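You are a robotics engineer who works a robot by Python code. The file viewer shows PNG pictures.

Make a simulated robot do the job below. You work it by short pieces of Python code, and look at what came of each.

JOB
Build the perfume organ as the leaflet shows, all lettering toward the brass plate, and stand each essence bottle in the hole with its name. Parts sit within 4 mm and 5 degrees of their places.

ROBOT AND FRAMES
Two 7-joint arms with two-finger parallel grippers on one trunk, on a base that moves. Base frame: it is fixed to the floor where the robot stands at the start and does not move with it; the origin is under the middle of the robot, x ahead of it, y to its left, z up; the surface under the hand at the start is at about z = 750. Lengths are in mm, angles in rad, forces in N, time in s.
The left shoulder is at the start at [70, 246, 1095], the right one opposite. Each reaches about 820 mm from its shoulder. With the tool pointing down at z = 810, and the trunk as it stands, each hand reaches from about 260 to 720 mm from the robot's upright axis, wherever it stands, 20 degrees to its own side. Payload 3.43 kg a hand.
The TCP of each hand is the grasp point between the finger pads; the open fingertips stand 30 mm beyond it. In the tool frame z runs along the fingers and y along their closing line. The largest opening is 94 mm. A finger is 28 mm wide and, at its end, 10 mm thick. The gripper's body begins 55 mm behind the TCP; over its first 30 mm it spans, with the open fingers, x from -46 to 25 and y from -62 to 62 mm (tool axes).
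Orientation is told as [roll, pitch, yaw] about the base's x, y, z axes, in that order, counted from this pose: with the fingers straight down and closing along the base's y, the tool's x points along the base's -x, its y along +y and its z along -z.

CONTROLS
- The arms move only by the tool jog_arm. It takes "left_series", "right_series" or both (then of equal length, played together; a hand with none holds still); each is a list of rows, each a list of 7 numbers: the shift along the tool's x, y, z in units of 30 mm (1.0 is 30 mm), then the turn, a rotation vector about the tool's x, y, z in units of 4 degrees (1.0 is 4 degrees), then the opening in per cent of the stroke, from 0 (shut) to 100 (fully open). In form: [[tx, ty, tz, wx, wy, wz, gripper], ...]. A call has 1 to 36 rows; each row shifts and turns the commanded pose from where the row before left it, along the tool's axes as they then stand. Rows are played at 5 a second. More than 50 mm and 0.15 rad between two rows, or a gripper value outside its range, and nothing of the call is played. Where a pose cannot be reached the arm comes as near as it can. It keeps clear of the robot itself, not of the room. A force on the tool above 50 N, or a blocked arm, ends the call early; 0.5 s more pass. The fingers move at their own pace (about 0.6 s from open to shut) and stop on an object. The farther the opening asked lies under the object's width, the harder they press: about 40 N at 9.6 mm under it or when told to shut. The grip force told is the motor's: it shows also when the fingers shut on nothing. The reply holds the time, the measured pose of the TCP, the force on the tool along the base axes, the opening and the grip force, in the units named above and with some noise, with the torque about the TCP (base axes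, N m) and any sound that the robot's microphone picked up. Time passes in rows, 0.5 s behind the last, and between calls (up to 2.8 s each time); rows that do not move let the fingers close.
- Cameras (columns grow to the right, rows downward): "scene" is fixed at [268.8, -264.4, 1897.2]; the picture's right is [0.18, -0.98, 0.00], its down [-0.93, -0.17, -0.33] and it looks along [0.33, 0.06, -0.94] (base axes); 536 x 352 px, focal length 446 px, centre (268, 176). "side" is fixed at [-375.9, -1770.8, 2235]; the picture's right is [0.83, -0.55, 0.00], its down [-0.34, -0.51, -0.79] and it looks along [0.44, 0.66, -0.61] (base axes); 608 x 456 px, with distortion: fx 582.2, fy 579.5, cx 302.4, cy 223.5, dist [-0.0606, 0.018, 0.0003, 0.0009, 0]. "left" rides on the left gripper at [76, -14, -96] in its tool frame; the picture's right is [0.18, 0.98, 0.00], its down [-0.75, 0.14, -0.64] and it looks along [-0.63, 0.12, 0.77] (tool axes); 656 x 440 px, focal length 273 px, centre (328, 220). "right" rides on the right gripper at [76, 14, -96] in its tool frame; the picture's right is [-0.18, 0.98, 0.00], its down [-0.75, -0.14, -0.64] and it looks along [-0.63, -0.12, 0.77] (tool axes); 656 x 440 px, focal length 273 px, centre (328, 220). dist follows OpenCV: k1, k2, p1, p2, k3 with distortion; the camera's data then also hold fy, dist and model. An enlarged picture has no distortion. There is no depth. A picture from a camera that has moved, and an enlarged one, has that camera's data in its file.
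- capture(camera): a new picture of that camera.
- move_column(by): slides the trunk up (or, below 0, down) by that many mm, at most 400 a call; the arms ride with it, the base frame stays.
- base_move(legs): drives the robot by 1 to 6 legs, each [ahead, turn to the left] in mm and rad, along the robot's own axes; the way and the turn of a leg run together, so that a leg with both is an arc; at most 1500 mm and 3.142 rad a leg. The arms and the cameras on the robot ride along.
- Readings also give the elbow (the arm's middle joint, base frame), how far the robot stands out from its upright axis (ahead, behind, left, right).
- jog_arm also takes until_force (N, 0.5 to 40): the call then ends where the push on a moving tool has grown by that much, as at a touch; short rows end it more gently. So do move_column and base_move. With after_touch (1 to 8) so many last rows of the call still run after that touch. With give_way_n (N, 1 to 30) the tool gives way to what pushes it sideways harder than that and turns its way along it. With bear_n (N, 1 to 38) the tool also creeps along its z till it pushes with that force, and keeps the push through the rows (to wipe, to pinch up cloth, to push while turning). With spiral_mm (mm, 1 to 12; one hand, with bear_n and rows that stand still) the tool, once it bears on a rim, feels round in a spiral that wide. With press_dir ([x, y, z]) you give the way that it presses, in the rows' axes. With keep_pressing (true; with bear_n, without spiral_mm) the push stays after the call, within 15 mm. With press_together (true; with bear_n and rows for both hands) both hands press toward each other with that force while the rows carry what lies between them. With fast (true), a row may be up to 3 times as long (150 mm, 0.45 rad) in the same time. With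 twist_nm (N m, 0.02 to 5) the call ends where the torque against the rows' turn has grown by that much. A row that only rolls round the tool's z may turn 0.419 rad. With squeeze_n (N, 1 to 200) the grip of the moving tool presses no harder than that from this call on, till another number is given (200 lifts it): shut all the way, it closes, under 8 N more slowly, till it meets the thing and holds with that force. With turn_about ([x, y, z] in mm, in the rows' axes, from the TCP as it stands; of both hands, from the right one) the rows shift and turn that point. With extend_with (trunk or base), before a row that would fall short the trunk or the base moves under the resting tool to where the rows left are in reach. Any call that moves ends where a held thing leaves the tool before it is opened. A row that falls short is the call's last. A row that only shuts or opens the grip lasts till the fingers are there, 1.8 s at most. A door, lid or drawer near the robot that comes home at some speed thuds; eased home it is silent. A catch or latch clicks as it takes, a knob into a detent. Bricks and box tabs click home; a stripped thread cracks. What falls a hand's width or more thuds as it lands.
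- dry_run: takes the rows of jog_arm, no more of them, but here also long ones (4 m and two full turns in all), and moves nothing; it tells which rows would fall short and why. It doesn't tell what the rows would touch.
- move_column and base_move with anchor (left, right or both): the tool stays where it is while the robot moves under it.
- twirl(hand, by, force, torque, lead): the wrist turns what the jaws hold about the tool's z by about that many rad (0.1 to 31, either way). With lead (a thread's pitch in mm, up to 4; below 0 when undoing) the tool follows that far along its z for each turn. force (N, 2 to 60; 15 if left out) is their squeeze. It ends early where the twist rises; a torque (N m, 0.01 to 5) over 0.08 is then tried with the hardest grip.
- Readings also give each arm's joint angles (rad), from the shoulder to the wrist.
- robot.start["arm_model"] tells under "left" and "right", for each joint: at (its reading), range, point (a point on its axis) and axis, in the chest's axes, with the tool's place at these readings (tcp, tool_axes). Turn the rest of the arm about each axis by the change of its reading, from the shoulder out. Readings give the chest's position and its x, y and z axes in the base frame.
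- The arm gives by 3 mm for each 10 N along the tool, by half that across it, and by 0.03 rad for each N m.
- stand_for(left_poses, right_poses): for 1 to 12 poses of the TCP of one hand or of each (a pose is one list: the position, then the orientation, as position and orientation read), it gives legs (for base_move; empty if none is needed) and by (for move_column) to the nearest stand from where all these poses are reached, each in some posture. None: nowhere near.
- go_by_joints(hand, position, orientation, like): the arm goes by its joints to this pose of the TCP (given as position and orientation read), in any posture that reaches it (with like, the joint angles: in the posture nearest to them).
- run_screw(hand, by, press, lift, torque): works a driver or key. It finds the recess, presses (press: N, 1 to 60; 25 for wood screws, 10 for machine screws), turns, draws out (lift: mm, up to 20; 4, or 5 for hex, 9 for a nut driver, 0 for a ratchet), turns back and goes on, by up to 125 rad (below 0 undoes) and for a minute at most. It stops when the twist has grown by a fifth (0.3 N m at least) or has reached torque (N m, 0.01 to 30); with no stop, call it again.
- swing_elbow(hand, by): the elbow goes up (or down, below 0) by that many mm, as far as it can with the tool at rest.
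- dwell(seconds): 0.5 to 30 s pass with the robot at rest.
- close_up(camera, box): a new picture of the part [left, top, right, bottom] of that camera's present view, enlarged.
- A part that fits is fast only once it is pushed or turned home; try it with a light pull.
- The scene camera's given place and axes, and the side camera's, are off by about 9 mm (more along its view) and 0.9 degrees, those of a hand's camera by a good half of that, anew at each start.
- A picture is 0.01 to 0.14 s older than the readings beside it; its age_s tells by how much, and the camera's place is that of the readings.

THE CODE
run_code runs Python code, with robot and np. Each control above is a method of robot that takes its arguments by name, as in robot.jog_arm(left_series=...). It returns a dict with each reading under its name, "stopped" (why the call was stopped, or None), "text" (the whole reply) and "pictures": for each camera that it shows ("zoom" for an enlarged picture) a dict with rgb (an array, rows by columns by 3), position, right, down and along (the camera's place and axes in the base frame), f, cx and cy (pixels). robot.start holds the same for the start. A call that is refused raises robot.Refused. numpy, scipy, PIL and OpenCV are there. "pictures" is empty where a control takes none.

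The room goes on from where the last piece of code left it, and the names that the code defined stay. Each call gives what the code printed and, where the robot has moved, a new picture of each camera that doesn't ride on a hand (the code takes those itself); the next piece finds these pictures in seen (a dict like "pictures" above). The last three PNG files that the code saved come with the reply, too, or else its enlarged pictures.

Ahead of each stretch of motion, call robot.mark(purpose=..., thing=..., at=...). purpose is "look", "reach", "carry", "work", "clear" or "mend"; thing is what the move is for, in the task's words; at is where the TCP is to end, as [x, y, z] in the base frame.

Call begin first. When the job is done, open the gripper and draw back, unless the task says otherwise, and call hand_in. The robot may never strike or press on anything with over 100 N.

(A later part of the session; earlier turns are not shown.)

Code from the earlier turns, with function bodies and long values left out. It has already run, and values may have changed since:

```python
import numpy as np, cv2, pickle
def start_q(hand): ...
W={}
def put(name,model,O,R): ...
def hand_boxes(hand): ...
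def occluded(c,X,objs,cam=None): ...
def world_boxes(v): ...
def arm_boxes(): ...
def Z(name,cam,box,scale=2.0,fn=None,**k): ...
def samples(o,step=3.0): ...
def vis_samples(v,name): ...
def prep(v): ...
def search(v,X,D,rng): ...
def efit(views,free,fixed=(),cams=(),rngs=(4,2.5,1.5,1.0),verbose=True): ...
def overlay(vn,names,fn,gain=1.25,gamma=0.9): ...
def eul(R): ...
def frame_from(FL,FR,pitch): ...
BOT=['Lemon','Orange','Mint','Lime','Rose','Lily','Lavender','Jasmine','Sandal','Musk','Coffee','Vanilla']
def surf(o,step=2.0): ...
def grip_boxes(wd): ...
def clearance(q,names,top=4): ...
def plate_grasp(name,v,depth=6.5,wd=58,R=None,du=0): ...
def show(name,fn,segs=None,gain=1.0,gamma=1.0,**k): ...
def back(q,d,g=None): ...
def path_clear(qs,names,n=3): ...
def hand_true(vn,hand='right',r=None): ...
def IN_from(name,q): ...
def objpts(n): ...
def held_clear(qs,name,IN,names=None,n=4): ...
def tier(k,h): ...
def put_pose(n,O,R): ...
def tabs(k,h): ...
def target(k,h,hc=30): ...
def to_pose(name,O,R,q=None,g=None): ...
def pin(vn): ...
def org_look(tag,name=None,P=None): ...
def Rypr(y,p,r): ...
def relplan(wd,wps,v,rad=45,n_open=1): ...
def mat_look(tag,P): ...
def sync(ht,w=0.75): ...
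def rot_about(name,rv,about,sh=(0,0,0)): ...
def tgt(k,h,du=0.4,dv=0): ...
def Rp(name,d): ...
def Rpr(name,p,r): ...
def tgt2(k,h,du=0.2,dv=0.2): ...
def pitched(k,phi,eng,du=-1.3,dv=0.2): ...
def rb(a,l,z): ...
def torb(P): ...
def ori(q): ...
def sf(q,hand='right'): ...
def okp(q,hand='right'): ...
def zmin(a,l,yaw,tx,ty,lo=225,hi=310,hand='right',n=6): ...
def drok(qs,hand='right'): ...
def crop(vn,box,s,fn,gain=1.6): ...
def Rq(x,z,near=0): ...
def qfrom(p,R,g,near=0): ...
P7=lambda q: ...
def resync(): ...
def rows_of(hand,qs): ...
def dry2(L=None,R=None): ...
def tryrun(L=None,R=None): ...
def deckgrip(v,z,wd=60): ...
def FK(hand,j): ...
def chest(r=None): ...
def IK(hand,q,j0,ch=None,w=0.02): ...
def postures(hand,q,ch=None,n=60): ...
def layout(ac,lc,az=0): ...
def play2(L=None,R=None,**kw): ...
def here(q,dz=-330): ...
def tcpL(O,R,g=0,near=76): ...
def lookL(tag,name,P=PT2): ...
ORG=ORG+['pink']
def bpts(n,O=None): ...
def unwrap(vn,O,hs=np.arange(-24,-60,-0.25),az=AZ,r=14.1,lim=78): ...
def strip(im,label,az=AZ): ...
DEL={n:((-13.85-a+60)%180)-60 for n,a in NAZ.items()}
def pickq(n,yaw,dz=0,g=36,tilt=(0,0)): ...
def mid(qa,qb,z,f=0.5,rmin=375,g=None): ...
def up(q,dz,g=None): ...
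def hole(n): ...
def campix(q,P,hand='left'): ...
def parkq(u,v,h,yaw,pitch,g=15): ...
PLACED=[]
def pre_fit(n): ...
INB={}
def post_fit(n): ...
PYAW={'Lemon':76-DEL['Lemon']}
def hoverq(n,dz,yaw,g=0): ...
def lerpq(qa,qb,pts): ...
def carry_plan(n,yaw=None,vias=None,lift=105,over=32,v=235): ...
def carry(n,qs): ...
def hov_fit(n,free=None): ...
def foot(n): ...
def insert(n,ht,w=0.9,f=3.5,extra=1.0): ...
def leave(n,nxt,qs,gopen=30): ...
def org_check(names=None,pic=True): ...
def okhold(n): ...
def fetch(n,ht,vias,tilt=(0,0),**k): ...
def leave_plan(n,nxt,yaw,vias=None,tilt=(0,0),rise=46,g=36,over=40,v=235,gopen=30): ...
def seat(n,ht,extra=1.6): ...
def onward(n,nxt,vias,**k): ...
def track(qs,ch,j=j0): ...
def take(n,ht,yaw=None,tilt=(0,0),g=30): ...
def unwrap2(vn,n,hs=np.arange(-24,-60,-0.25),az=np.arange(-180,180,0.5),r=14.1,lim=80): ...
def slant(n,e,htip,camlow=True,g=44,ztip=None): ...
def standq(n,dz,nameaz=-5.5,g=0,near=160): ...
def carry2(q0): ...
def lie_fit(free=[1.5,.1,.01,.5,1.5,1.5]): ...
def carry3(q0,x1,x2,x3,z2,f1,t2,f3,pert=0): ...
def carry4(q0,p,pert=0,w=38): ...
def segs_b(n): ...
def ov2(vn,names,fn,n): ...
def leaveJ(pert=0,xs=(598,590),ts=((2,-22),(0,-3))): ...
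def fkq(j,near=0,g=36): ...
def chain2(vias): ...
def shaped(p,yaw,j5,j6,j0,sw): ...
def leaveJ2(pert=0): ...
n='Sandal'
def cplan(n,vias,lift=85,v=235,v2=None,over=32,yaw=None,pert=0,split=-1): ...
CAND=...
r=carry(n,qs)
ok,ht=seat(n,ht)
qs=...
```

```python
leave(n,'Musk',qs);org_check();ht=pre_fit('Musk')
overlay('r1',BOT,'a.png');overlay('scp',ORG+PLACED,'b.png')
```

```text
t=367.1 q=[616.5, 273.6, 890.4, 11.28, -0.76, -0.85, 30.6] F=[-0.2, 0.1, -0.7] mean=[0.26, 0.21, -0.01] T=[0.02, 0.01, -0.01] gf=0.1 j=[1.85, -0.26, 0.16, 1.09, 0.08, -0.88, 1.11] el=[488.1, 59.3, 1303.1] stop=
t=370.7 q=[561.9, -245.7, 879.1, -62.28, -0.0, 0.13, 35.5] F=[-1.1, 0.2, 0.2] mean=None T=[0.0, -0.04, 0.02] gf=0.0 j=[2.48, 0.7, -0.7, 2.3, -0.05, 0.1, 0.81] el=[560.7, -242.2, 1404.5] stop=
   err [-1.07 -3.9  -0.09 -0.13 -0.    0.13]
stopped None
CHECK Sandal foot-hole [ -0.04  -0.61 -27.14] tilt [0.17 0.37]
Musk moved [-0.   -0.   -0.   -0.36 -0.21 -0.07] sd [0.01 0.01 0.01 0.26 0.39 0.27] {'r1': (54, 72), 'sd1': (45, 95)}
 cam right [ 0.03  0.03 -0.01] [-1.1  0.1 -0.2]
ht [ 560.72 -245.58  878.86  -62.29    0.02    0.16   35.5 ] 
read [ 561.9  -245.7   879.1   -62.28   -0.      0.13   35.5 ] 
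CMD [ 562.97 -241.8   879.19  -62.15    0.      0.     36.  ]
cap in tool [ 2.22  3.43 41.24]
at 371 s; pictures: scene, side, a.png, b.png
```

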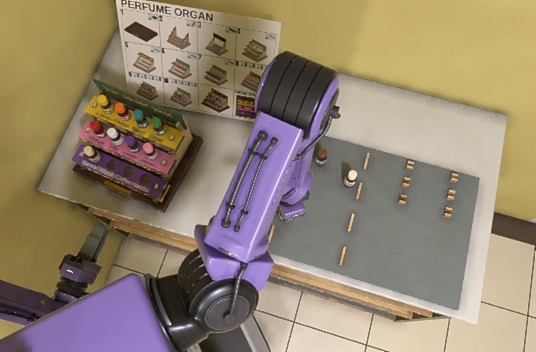

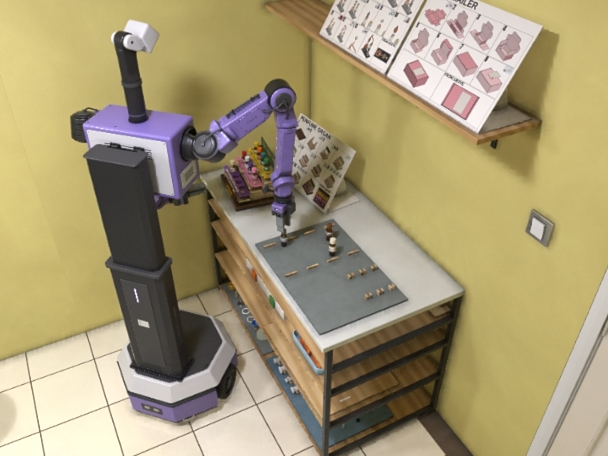

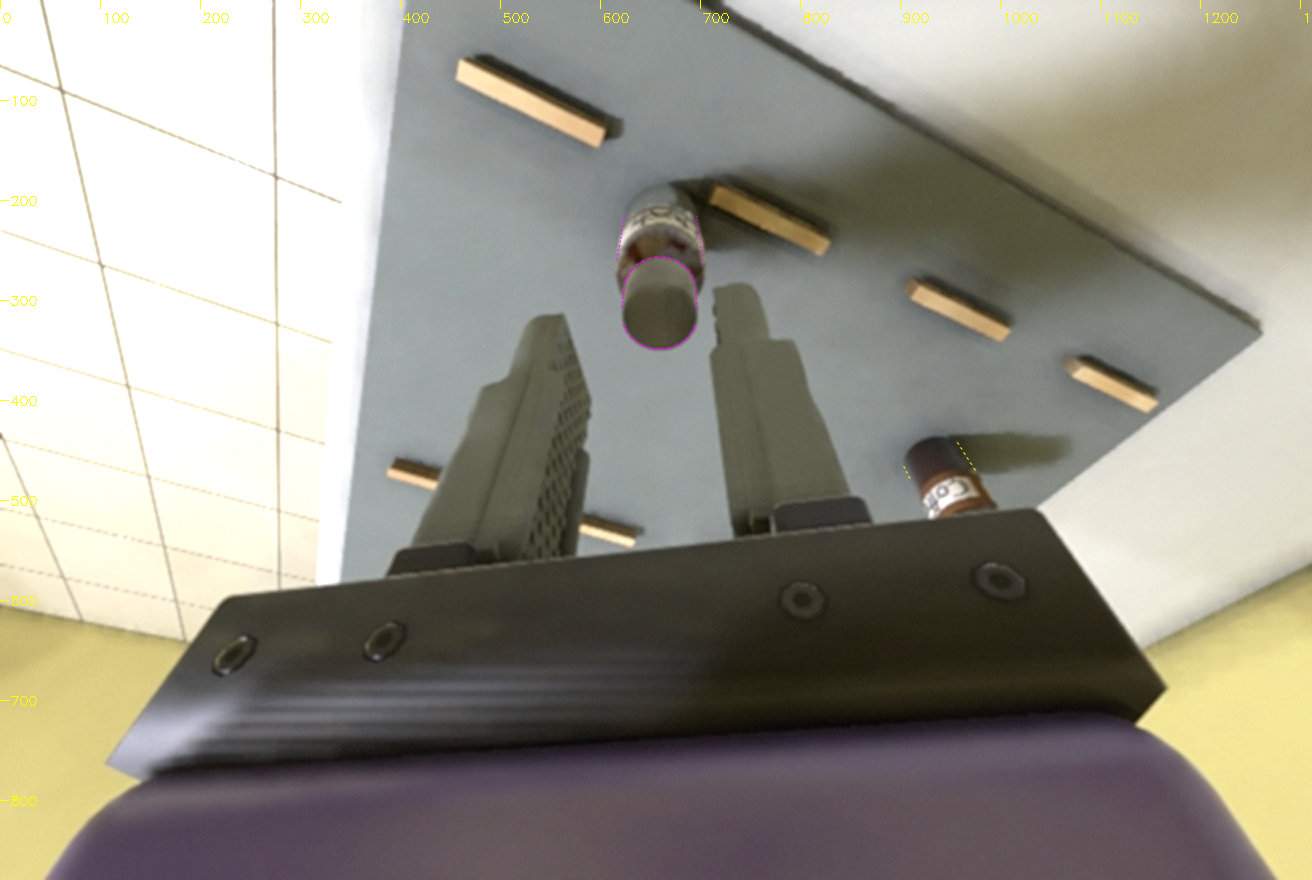

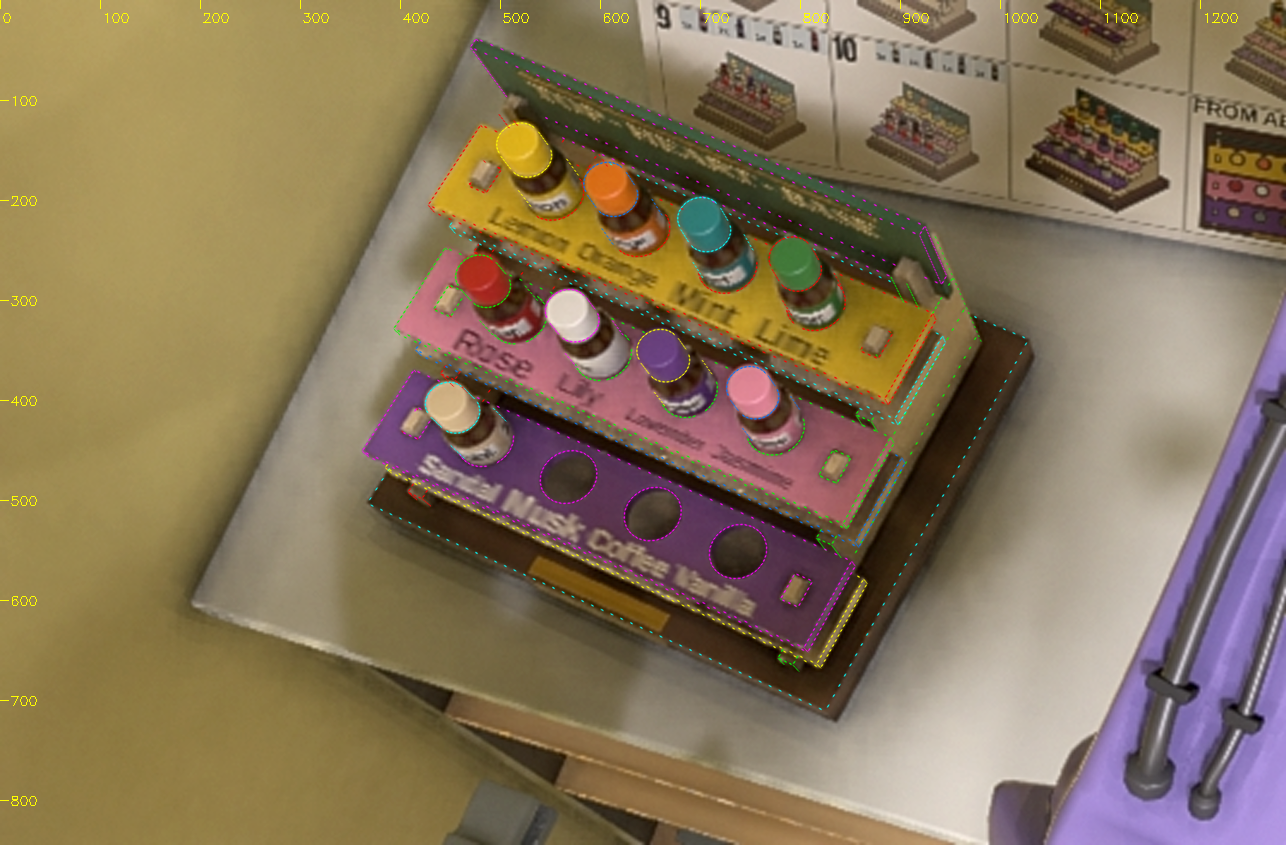

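```python
n='Musk';GD=12.5
take(n,ht)
ht=post_fit(n);assert okhold(n)
sync(ht,0.8)
CAND=[([[600,-110,950],[578,90,968]],200),([[615,-120,950],[592,40,975],[582,130,965]],200)]
for vias,v in CAND:
    qs=cplan(n,vias,v=v,lift=60)
    print(vias,v,len(qs),held_clear(qs[2:-3],n,INB[n],n=4),['ok' if 'every' in tryrun(R=cplan(n,vias,v=v,lift=60,pert=k>0)) else 'X' for k in range(5)])
```

```text
t=372.4 q=[563.1, -241.0, 851.5, -62.4, -0.1, 0.07, 29.7] F=[-0.5, 0.2, 0.2] mean=None T=[0.0, -0.01, 0.03] gf=0.1 j=[2.34, 0.76, -0.6, 2.23, -0.04, 0.14, 0.8] el=[577.9, -244.1, 1375.4] stop=
   err [ 0.5   1.    1.38 -0.25 -0.1   0.07]
t=373.0 q=[563.4, -240.9, 851.4, -62.4, -0.0, 0.13, 19.0] F=[-0.5, -0.4, 1.3] mean=[0.09, 0.03, 0.09] T=[0.06, -0.03, 0.02] gf=39.6 j=[2.34, 0.76, -0.6, 2.22, -0.04, 0.14, 0.8] el=[576.3, -243.4, 1378.5] stop=
Musk moved [ 0.18 -0.14  0.    0.33  0.09  0.02] sd [0.76 0.45 0.01 0.48 0.67 0.2 ] {'r1': (31, 70), 'sd1': (29, 79)}
 cam right [ 0.03  0.04 -0.01] [-0.4  0.1 -0.6]
ht [ 562.9  -240.75  850.74  -62.41    0.03    0.17   19.  ] 
read [ 563.4  -240.9   851.4   -62.4    -0.      0.13   19.  ] 
CMD [ 562.6  -242.    850.12  -62.15    0.      0.      0.  ]
cap in tool [-1.07 -0.48 13.1 ] axis in tool (deg) [-0.    0.34] world tilt [-0.14 -0.18]
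[[600, -110, 950], [578, 90, 968]] 200 16 [(14.0, 'pink', 10), (25.3, 'CR', 8), (28.2, 'Jasmine', 9), (31.4, 'Lavender', 10)] ['ok', 'ok', 'ok', 'ok', 'ok']
[[615, -120, 950], [592, 40, 975], [582, 130, 965]] 200 16 [(16.1, 'pink', 10), (22.2, 'CR', 8), (26.9, 'Jasmine', 9), (32.9, 'Lavender', 10)] ['ok', 'ok', 'ok', 'ok', 'ok']
at 373 s; pictures: scene, side, 1568_zoom.png, 1570_zoom.png
```

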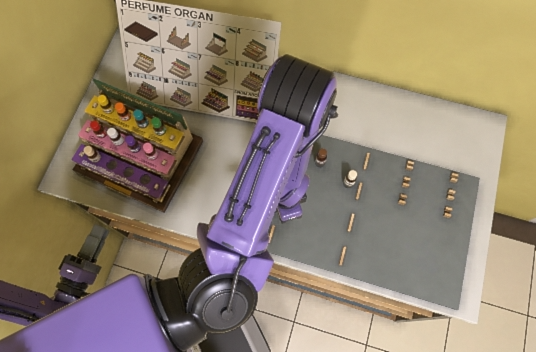

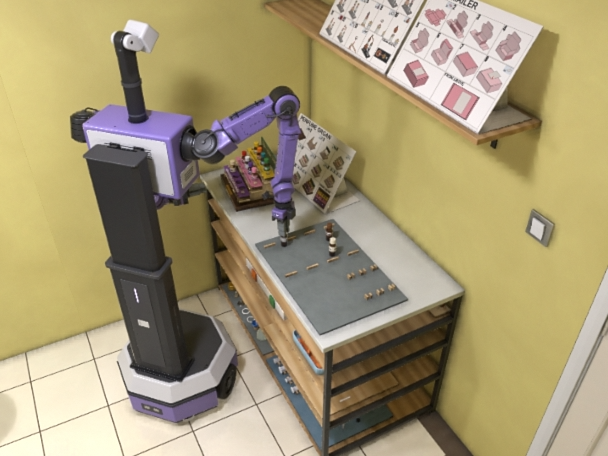

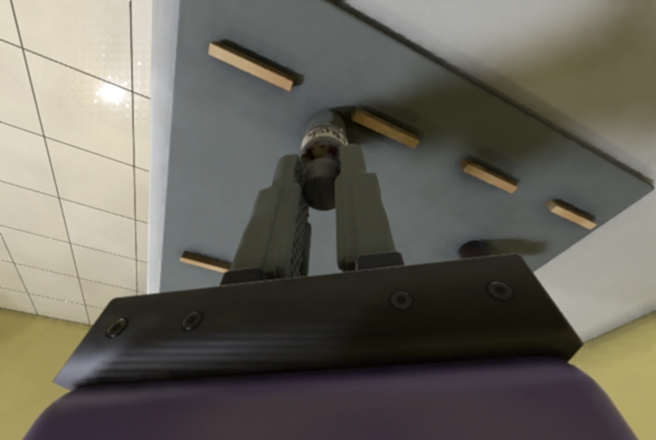

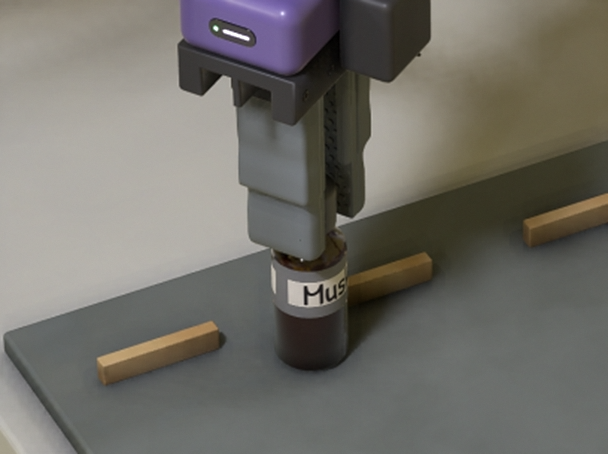

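```python
qs=cplan(n,[[600,-110,952],[576,90,968]],v=200,lift=70);print(np.array(qs).round(0)[:4,:3])
r=carry(n,qs)
if not r['stopped']:
    ht=hov_fit(n)
    overlay('r2',ORG+PLACED+[n],'a.png');overlay('sd1',ORG+PLACED+[n],'b.png')
    INB[n]=IN_from(n,ht);print(clearance(hoverq(n,-27.5,start_q('right')[3],30),[k for k in W if k!=n],3))
```

```text
[[ 563. -241.  860.]
 [ 563. -240.  886.]
 [ 568. -222.  920.]
 [ 578. -187.  934.]]
t=376.8 q=[601.1, 226.9, 924.4, 4.93, -0.22, -0.08, 19.0] F=[0.3, -0.1, 0.1] mean=None T=[-0.01, -0.04, 0.0] gf=40.2 j=[2.08, -0.22, 0.18, 1.43, 0.09, -0.75, 1.14] el=[481.3, 36.7, 1363.8] stop=
   err [-3.65  1.28 -0.57  0.13  0.12 -0.05]
stopped None
purple moved [ 0.02 -0.01  0.01 -0.06  0.02 -0.01] sd [0.04 0.09 0.04 0.06 0.09 0.07] {'r1': (272, 79), 'r2': (131, 78), 'l1': (247, 83), 'sd1': (278, 88)}
 cam right [-0.28 -0.14  0.01] [ 0.7  2.  -1.1]
 cam left [-0.1  -0.33 -0.08] [ 2.  -0.1 -1.4]
from hand: foot-hole [-2.85  1.92  8.59]
Musk moved [ 0.22  0.45 -0.    0.03  0.27  0.5 ] sd [0.31 0.25 0.01 0.22 0.27 0.29] {'r1': (39, 76), 'r2': (31, 96), 'l1': (25, 48), 'sd1': (29, 58)}
fitted: foot-hole [-3.51  1.43  9.09] tilt [0.06 0.52]
ht [602.07 228.46 923.55   4.93  -0.51  -0.22  19.  ] 
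read [601.1  226.9  924.4    4.93  -0.22  -0.08  19.  ] 
CMD [604.75 225.62 924.97   4.79  -0.34  -0.02   0.  ]
[(6.7, 'pink', 'tip-'), (10.6, 'Sandal', 'tip+'), (11.0, 'Sandal', 'fin+')]
at 377 s; pictures: scene, side, a.png, b.png
```

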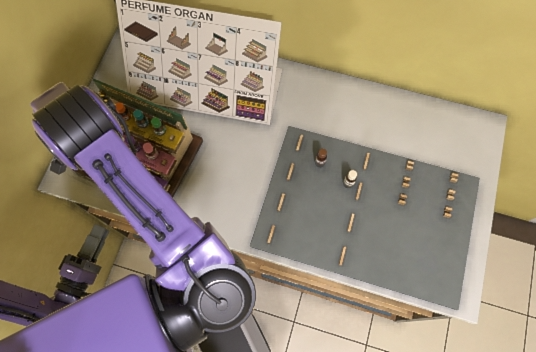

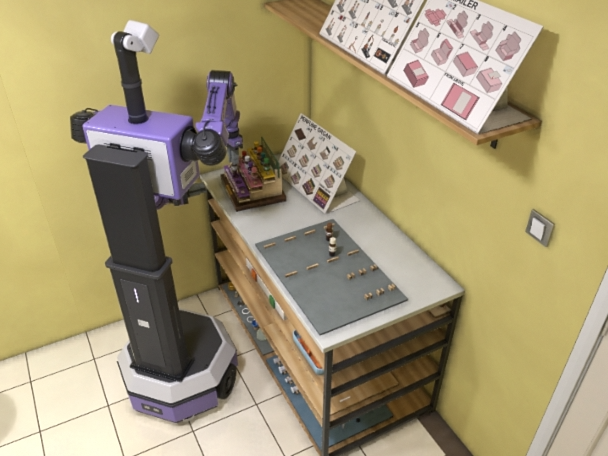

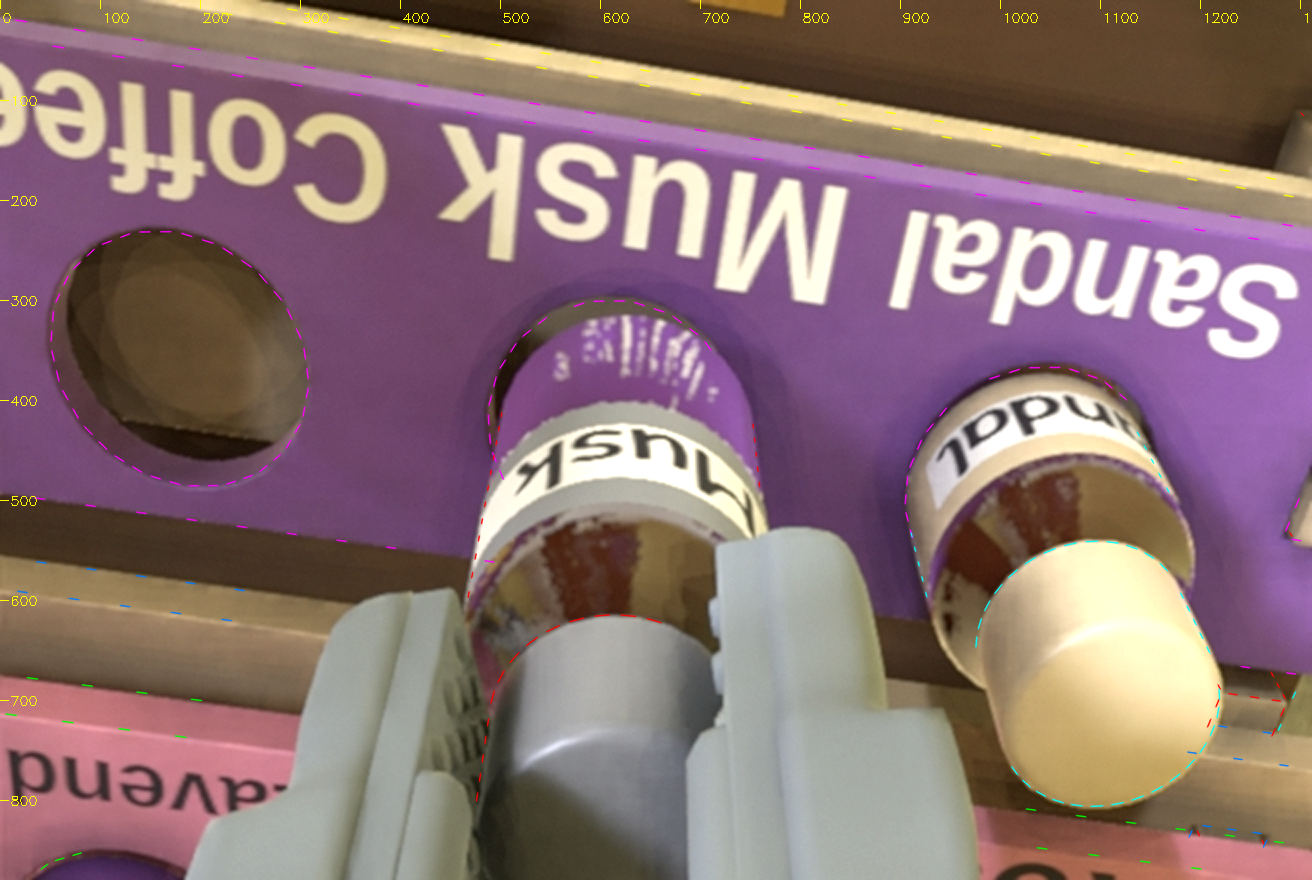

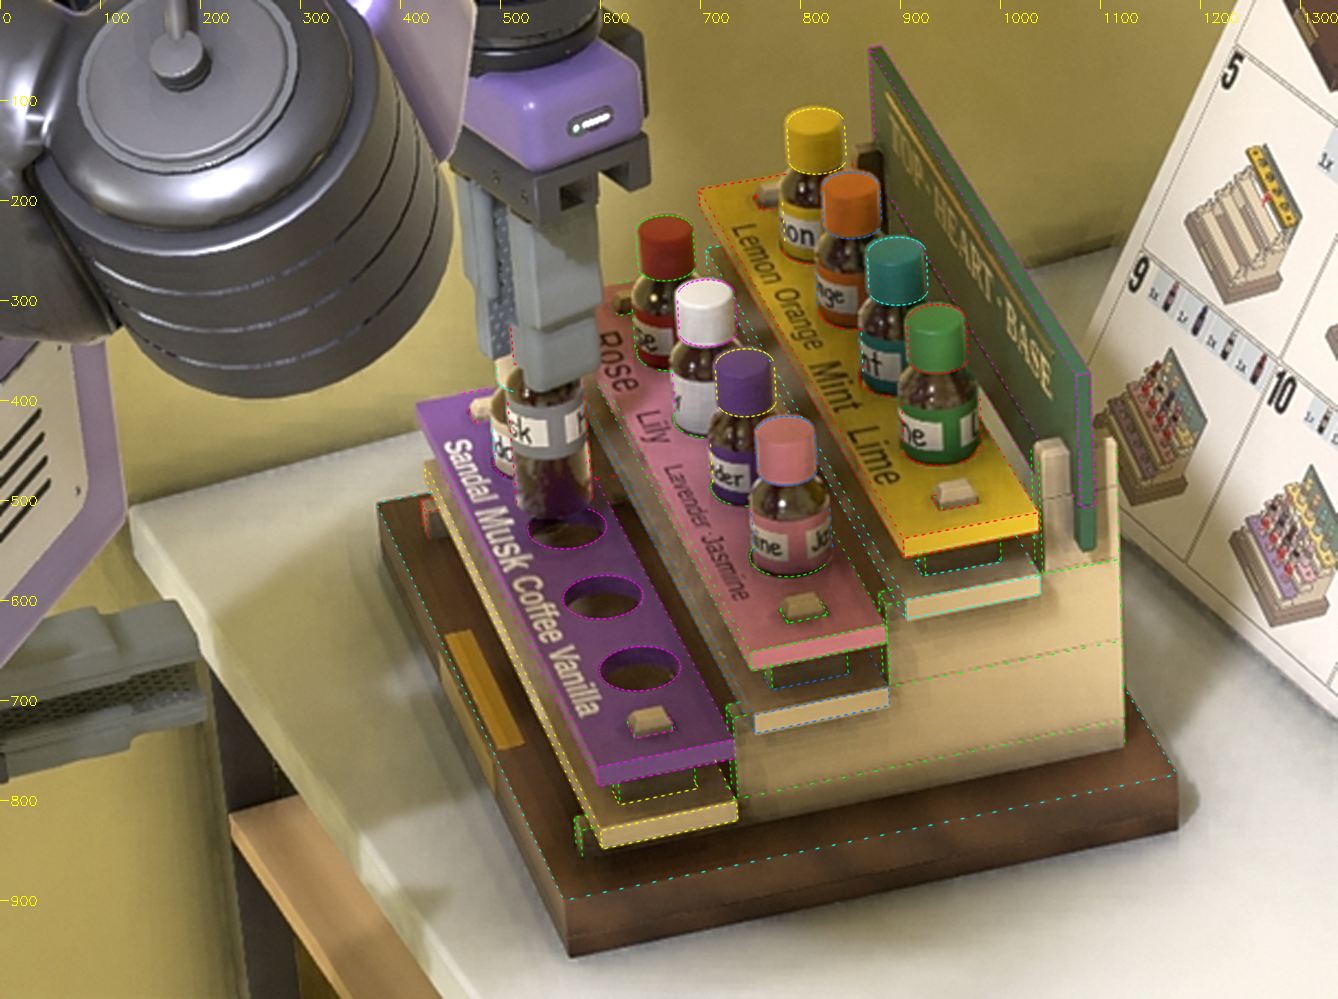

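```python
PYAW['Coffee']=0-DEL['Coffee']
ok,ht=seat(n,ht)
if ok: ht=onward(n,'Coffee',[[584,100,942]],over=35)
```

```text
t=379.1 q=[606.4, 224.9, 889.3, 4.93, 0.01, -0.11, 19.0] F=[0.4, 0.2, -0.5] mean=None T=[0.03, -0.02, 0.0] gf=40.1 j=[1.98, -0.22, 0.16, 1.37, 0.07, -0.69, 1.11] el=[492.6, 45.6, 1340.0] stop=
   err [ 1.55 -0.54  2.74  0.01  0.02  0.29]
stopped None
purple moved [-0.01  0.01 -0.14  0.36  0.    0.01] sd [0.04 0.09 0.04 0.06 0.09 0.07] {'r1': (275, 84), 'r2': (106, 89), 'l1': (216, 87), 'sd1': (268, 89)}
 cam left [-0.1  -0.14 -0.18] [ 1.1  0.6 -0.3]
 cam right [-0.01 -0.04  0.04] [-0.3  0.9 -2.4]
from hand: foot-hole [  0.44   0.6  -27.53]
Musk moved [ 0.2   0.36 -0.    0.11  0.25  0.27] sd [0.44 0.44 0.01 0.29 0.26 0.32] {'r1': (23, 82), 'r2': (15, 93), 'l1': (17, 47), 'sd1': (18, 66)}
fitted: foot-hole [ -0.14   0.29 -27.25] tilt [0.49 0.37]
ht [606.21 225.79 886.94   4.97  -0.    -0.16  19.  ] 
read [606.4  224.9  889.3    4.93   0.01  -0.11  19.  ] 
CMD [604.85 225.44 886.56   4.92  -0.01  -0.4    0.  ]
SEATED
17 rows; hand [((9.2, 'pink', 'tip-'), 0), ((12.9, 'Coffee', 'tip+'), 16), ((18.5, 'Sandal', 'tip+'), 1), ((20.0, 'Coffee', 'tip+'), 15)] own [((4.4, 'Musk', 'tip-'), 0), ((15.0, 'Musk', 'tip+'), 1), ((30.5, 'Musk', 'tip+'), 2)]
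every row is in reach
t=379.6 q=[604.8, 224.4, 887.7, 4.93, 0.01, -0.11, 30.1] F=[-0.2, 0.7, -0.7] mean=[-0.16, -0.16, -0.2] T=[-0.03, 0.0, -0.03] gf=0.0 j=[1.98, -0.22, 0.16, 1.37, 0.07, -0.69, 1.11] el=[492.6, 45.6, 1340.0] stop=
t=383.6 q=[732.5, -315.4, 879.3, 13.75, 0.28, 0.07, 35.8] F=[-0.5, 0.0, 0.7] mean=None T=[-0.03, 0.0, -0.02] gf=0.0 j=[2.58, 1.04, -0.62, 1.63, -0.48, -0.57, 0.02] el=[551.4, -322.4, 1351.7] stop=
   err [ 0.15 -3.03  0.87 -0.1   0.28  0.07]
stopped None
CHECK Musk foot-hole [  0.09   0.46 -26.84] tilt [0.46 0.19]
Coffee moved [-0.   -0.    0.    0.31 -0.08  0.04] sd [0.01 0.01 0.01 0.26 0.29 0.25] {'r1': (58, 75), 'sd1': (47, 82)}
 cam right [ 0.01 -0.   -0.06] [-0.1 -0.5 -0.5]
ht [ 732.43 -315.96  878.81   13.69    0.29    0.06   35.8 ] 
read [ 732.5  -315.4   879.3    13.75    0.28    0.07   35.8 ] 
CMD [ 732.35 -312.37  878.43   13.85    0.      0.     36.  ]
cap in tool [-1.04  3.14 40.85]
at 384 s; pictures: scene, side, a.png, b.png, c.png
```

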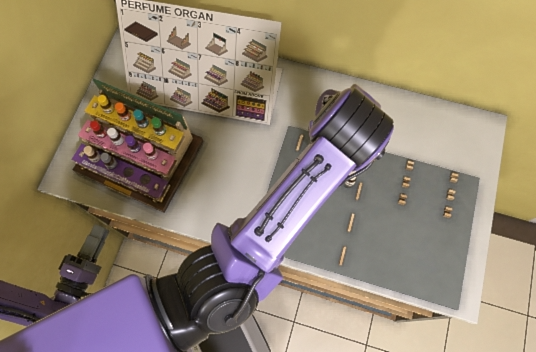

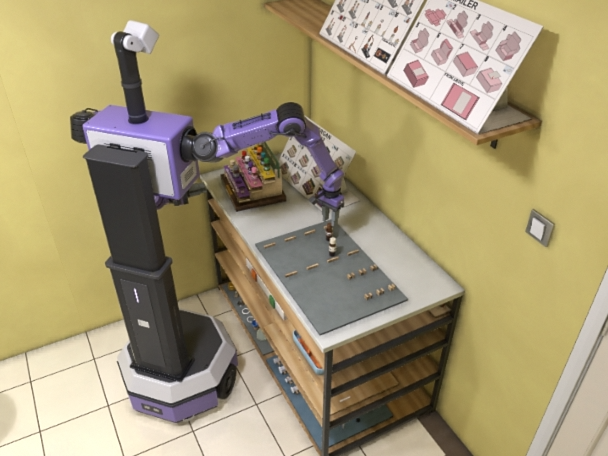

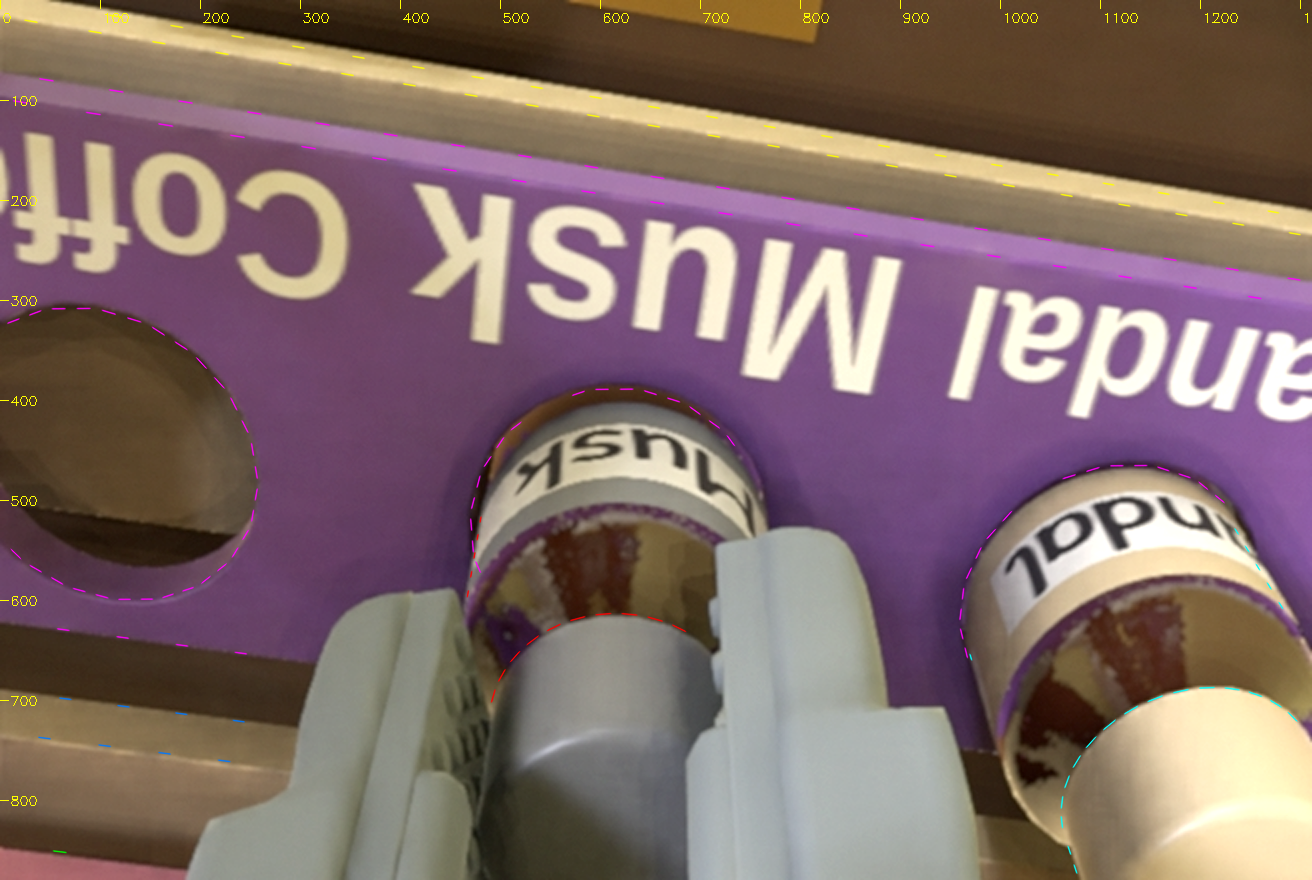

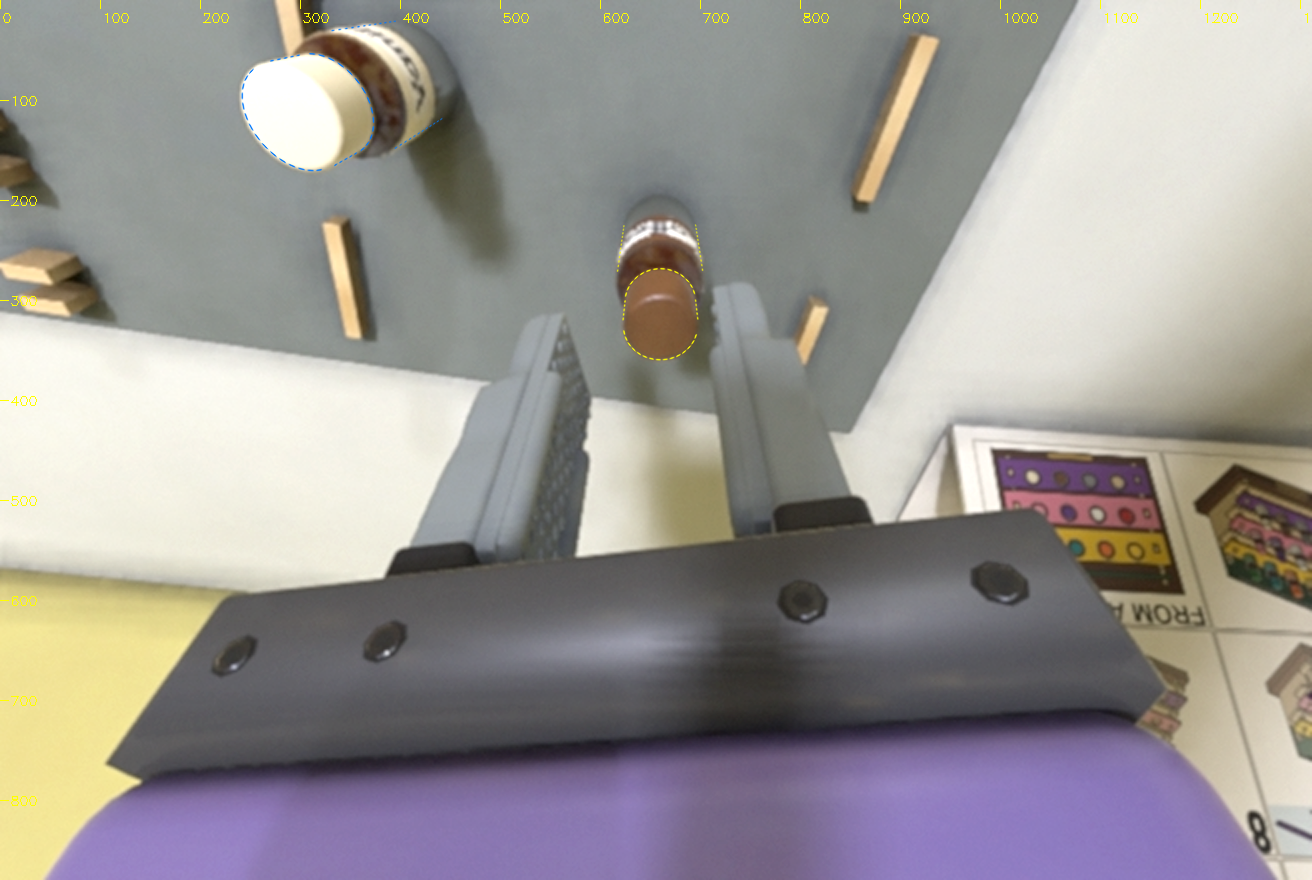

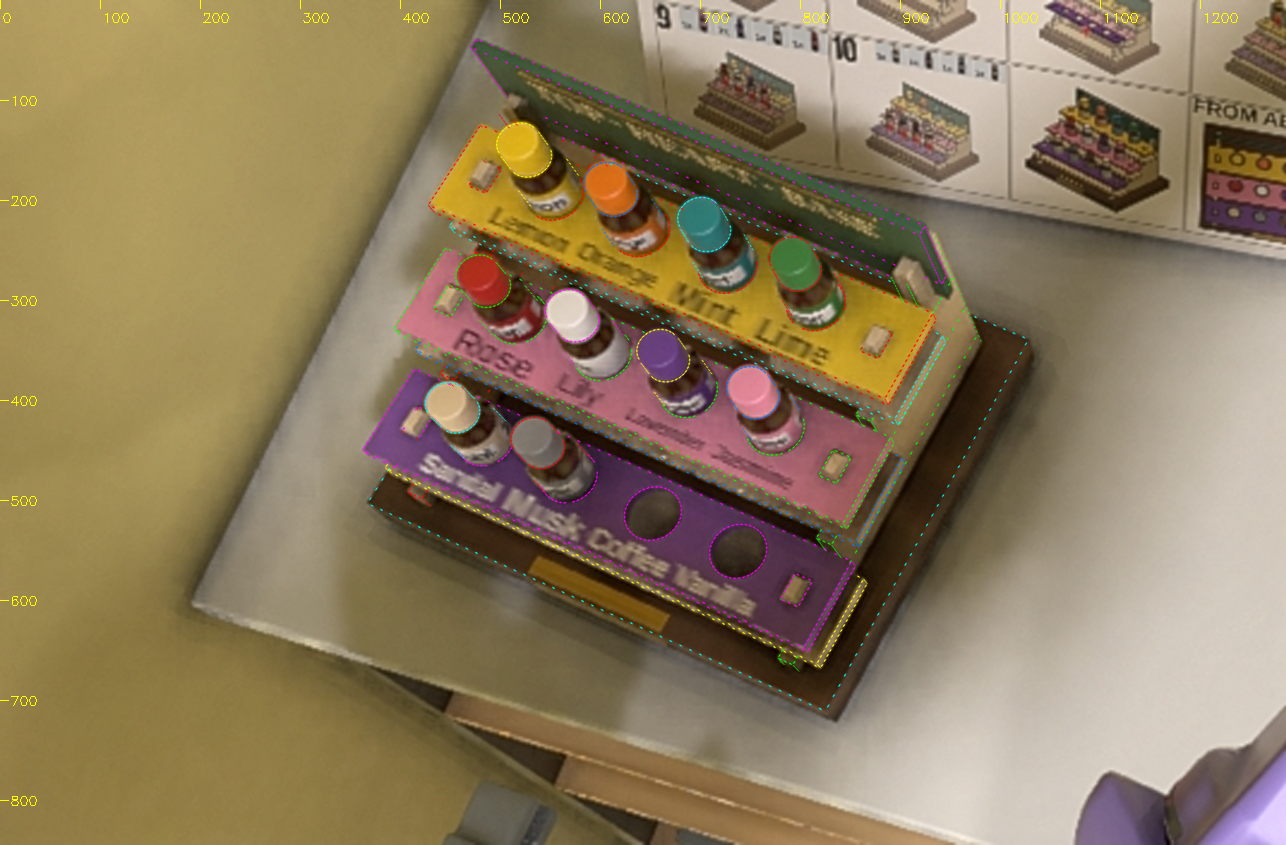

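```python
def fetch2(n,ht,cands,lift=65):
    take(n,ht)
    ht=post_fit(n);assert okhold(n)
    sync(ht,0.8)
    for vias,v in cands:
        qs=cplan(n,vias,v=v,lift=lift)
        hc=held_clear(qs[2:-3],n,INB[n],n=4);ts=['every' in tryrun(R=cplan(n,vias,v=v,lift=lift,pert=k>0)) for k in range(4)]
        print(vias,v,len(qs),hc,ts)
        if all(ts) and hc[0][0]>11: break
    else: print('no path');return ht,False
    r=carry(n,qs)
    if r['stopped']: return ht,False
    ht=hov_fit(n)
    overlay('r2',ORG+PLACED+[n],'a.png');overlay('sd1',ORG+PLACED+[n],'b.png')
    INB[n]=IN_from(n,ht);print(clearance(hoverq(n,-27.5,start_q('right')[3],30),[k for k in W if k!=n],3))
    return ht,True
n='Coffee'
ht,ok=fetch2(n,ht,[([[574,85,968]],215),([[590,40,975],[580,120,962]],200)])
```

```text
t=385.2 q=[733.6, -311.4, 849.6, 13.75, -0.29, -0.01, 30.1] F=[-0.5, -0.4, 0.2] mean=None T=[-0.02, 0.0, -0.02] gf=0.1 j=[2.44, 1.1, -0.49, 1.57, -0.57, -0.55, 0.08] el=[560.8, -320.9, 1328.5] stop=
   err [ 0.94  1.05 -0.87 -0.1  -0.29 -0.01]
t=386.0 q=[733.7, -311.7, 850.1, 13.75, -0.32, 0.1, 19.5] F=[0.5, 0.5, 0.2] mean=[-0.04, 0.22, -0.1] T=[0.01, 0.01, 0.0] gf=40.1 j=[2.44, 1.1, -0.49, 1.57, -0.57, -0.55, 0.08] el=[560.8, -320.9, 1328.5] stop=
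Coffee moved [ 0.73 -0.69  0.    0.29 -0.33  0.02] sd [0.51 0.58 0.01 0.34 0.43 0.19] {'r1': (29, 79), 'sd1': (33, 69)}
 cam right [-0.04  0.01 -0.01] [-0.  -0.7 -1. ]
ht [ 733.66 -312.53  849.11   13.74   -0.36    0.11   19.5 ] 
read [ 733.7  -311.7   850.1    13.75   -0.32    0.1    19.5 ] 
CMD [ 732.66 -312.45  850.47   13.85    0.      0.      0.  ]
cap in tool [ 0.72 -0.01 11.11] axis in tool (deg) [-1.04  0.87] world tilt [-0.69 -0.73]
[[574, 85, 968]] 215 17 [(16.5, 'pink', 10), (26.5, 'CR', 10), (32.4, 'Jasmine', 11), (38.4, 'S2', 11)] [True, True, True, True]
t=389.8 q=[592.7, 178.2, 926.7, 0.24, -0.69, 1.03, 19.4] F=[0.4, -0.1, -0.3] mean=None T=[0.01, -0.04, -0.04] gf=40.2 j=[2.17, -0.17, 0.16, 1.64, 0.09, -0.63, 1.12] el=[478.9, 22.8, 1387.8] stop=
   err [-2.54  1.51  3.74  0.32  0.18 -0.01]
stopped None
purple moved [-0.01 -0.01 -0.02  0.01 -0.03 -0.03] sd [0.04 0.09 0.04 0.06 0.1  0.08] {'r1': (247, 77), 'r2': (131, 83), 'l1': (209, 84), 'sd1': (241, 88)}
 cam right [-0.01 -0.14 -0.09] [ 0.1  0.3 -0.9]
 cam left [-0.09 -0.41 -0.18] [ 2.2  0.5 -1.8]
from hand: foot-hole [-2.48  1.49 13.08]
Coffee moved [-0.52  0.41 -0.   -0.23 -0.34 -0.11] sd [0.3  0.31 0.01 0.24 0.31 0.28] {'r1': (34, 70), 'r2': (27, 96), 'l1': (33, 51), 'sd1': (30, 46)}
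fitted: foot-hole [-3.27  0.44 12.96] tilt [0.31 0.31]
ht [592.96 178.42 926.01   0.15  -0.7    0.89  19.4 ] 
read [592.7  178.2  926.7    0.24  -0.69   1.03  19.4 ] 
CMD [595.24 176.69 922.96  -0.09  -0.87   1.04   0.  ]
[(6.5, 'pink', 'tip-'), (10.5, 'Musk', 'fin+'), (11.4, 'Musk', 'tip+')]
at 390 s; pictures: scene, side, a.png, b.png
```

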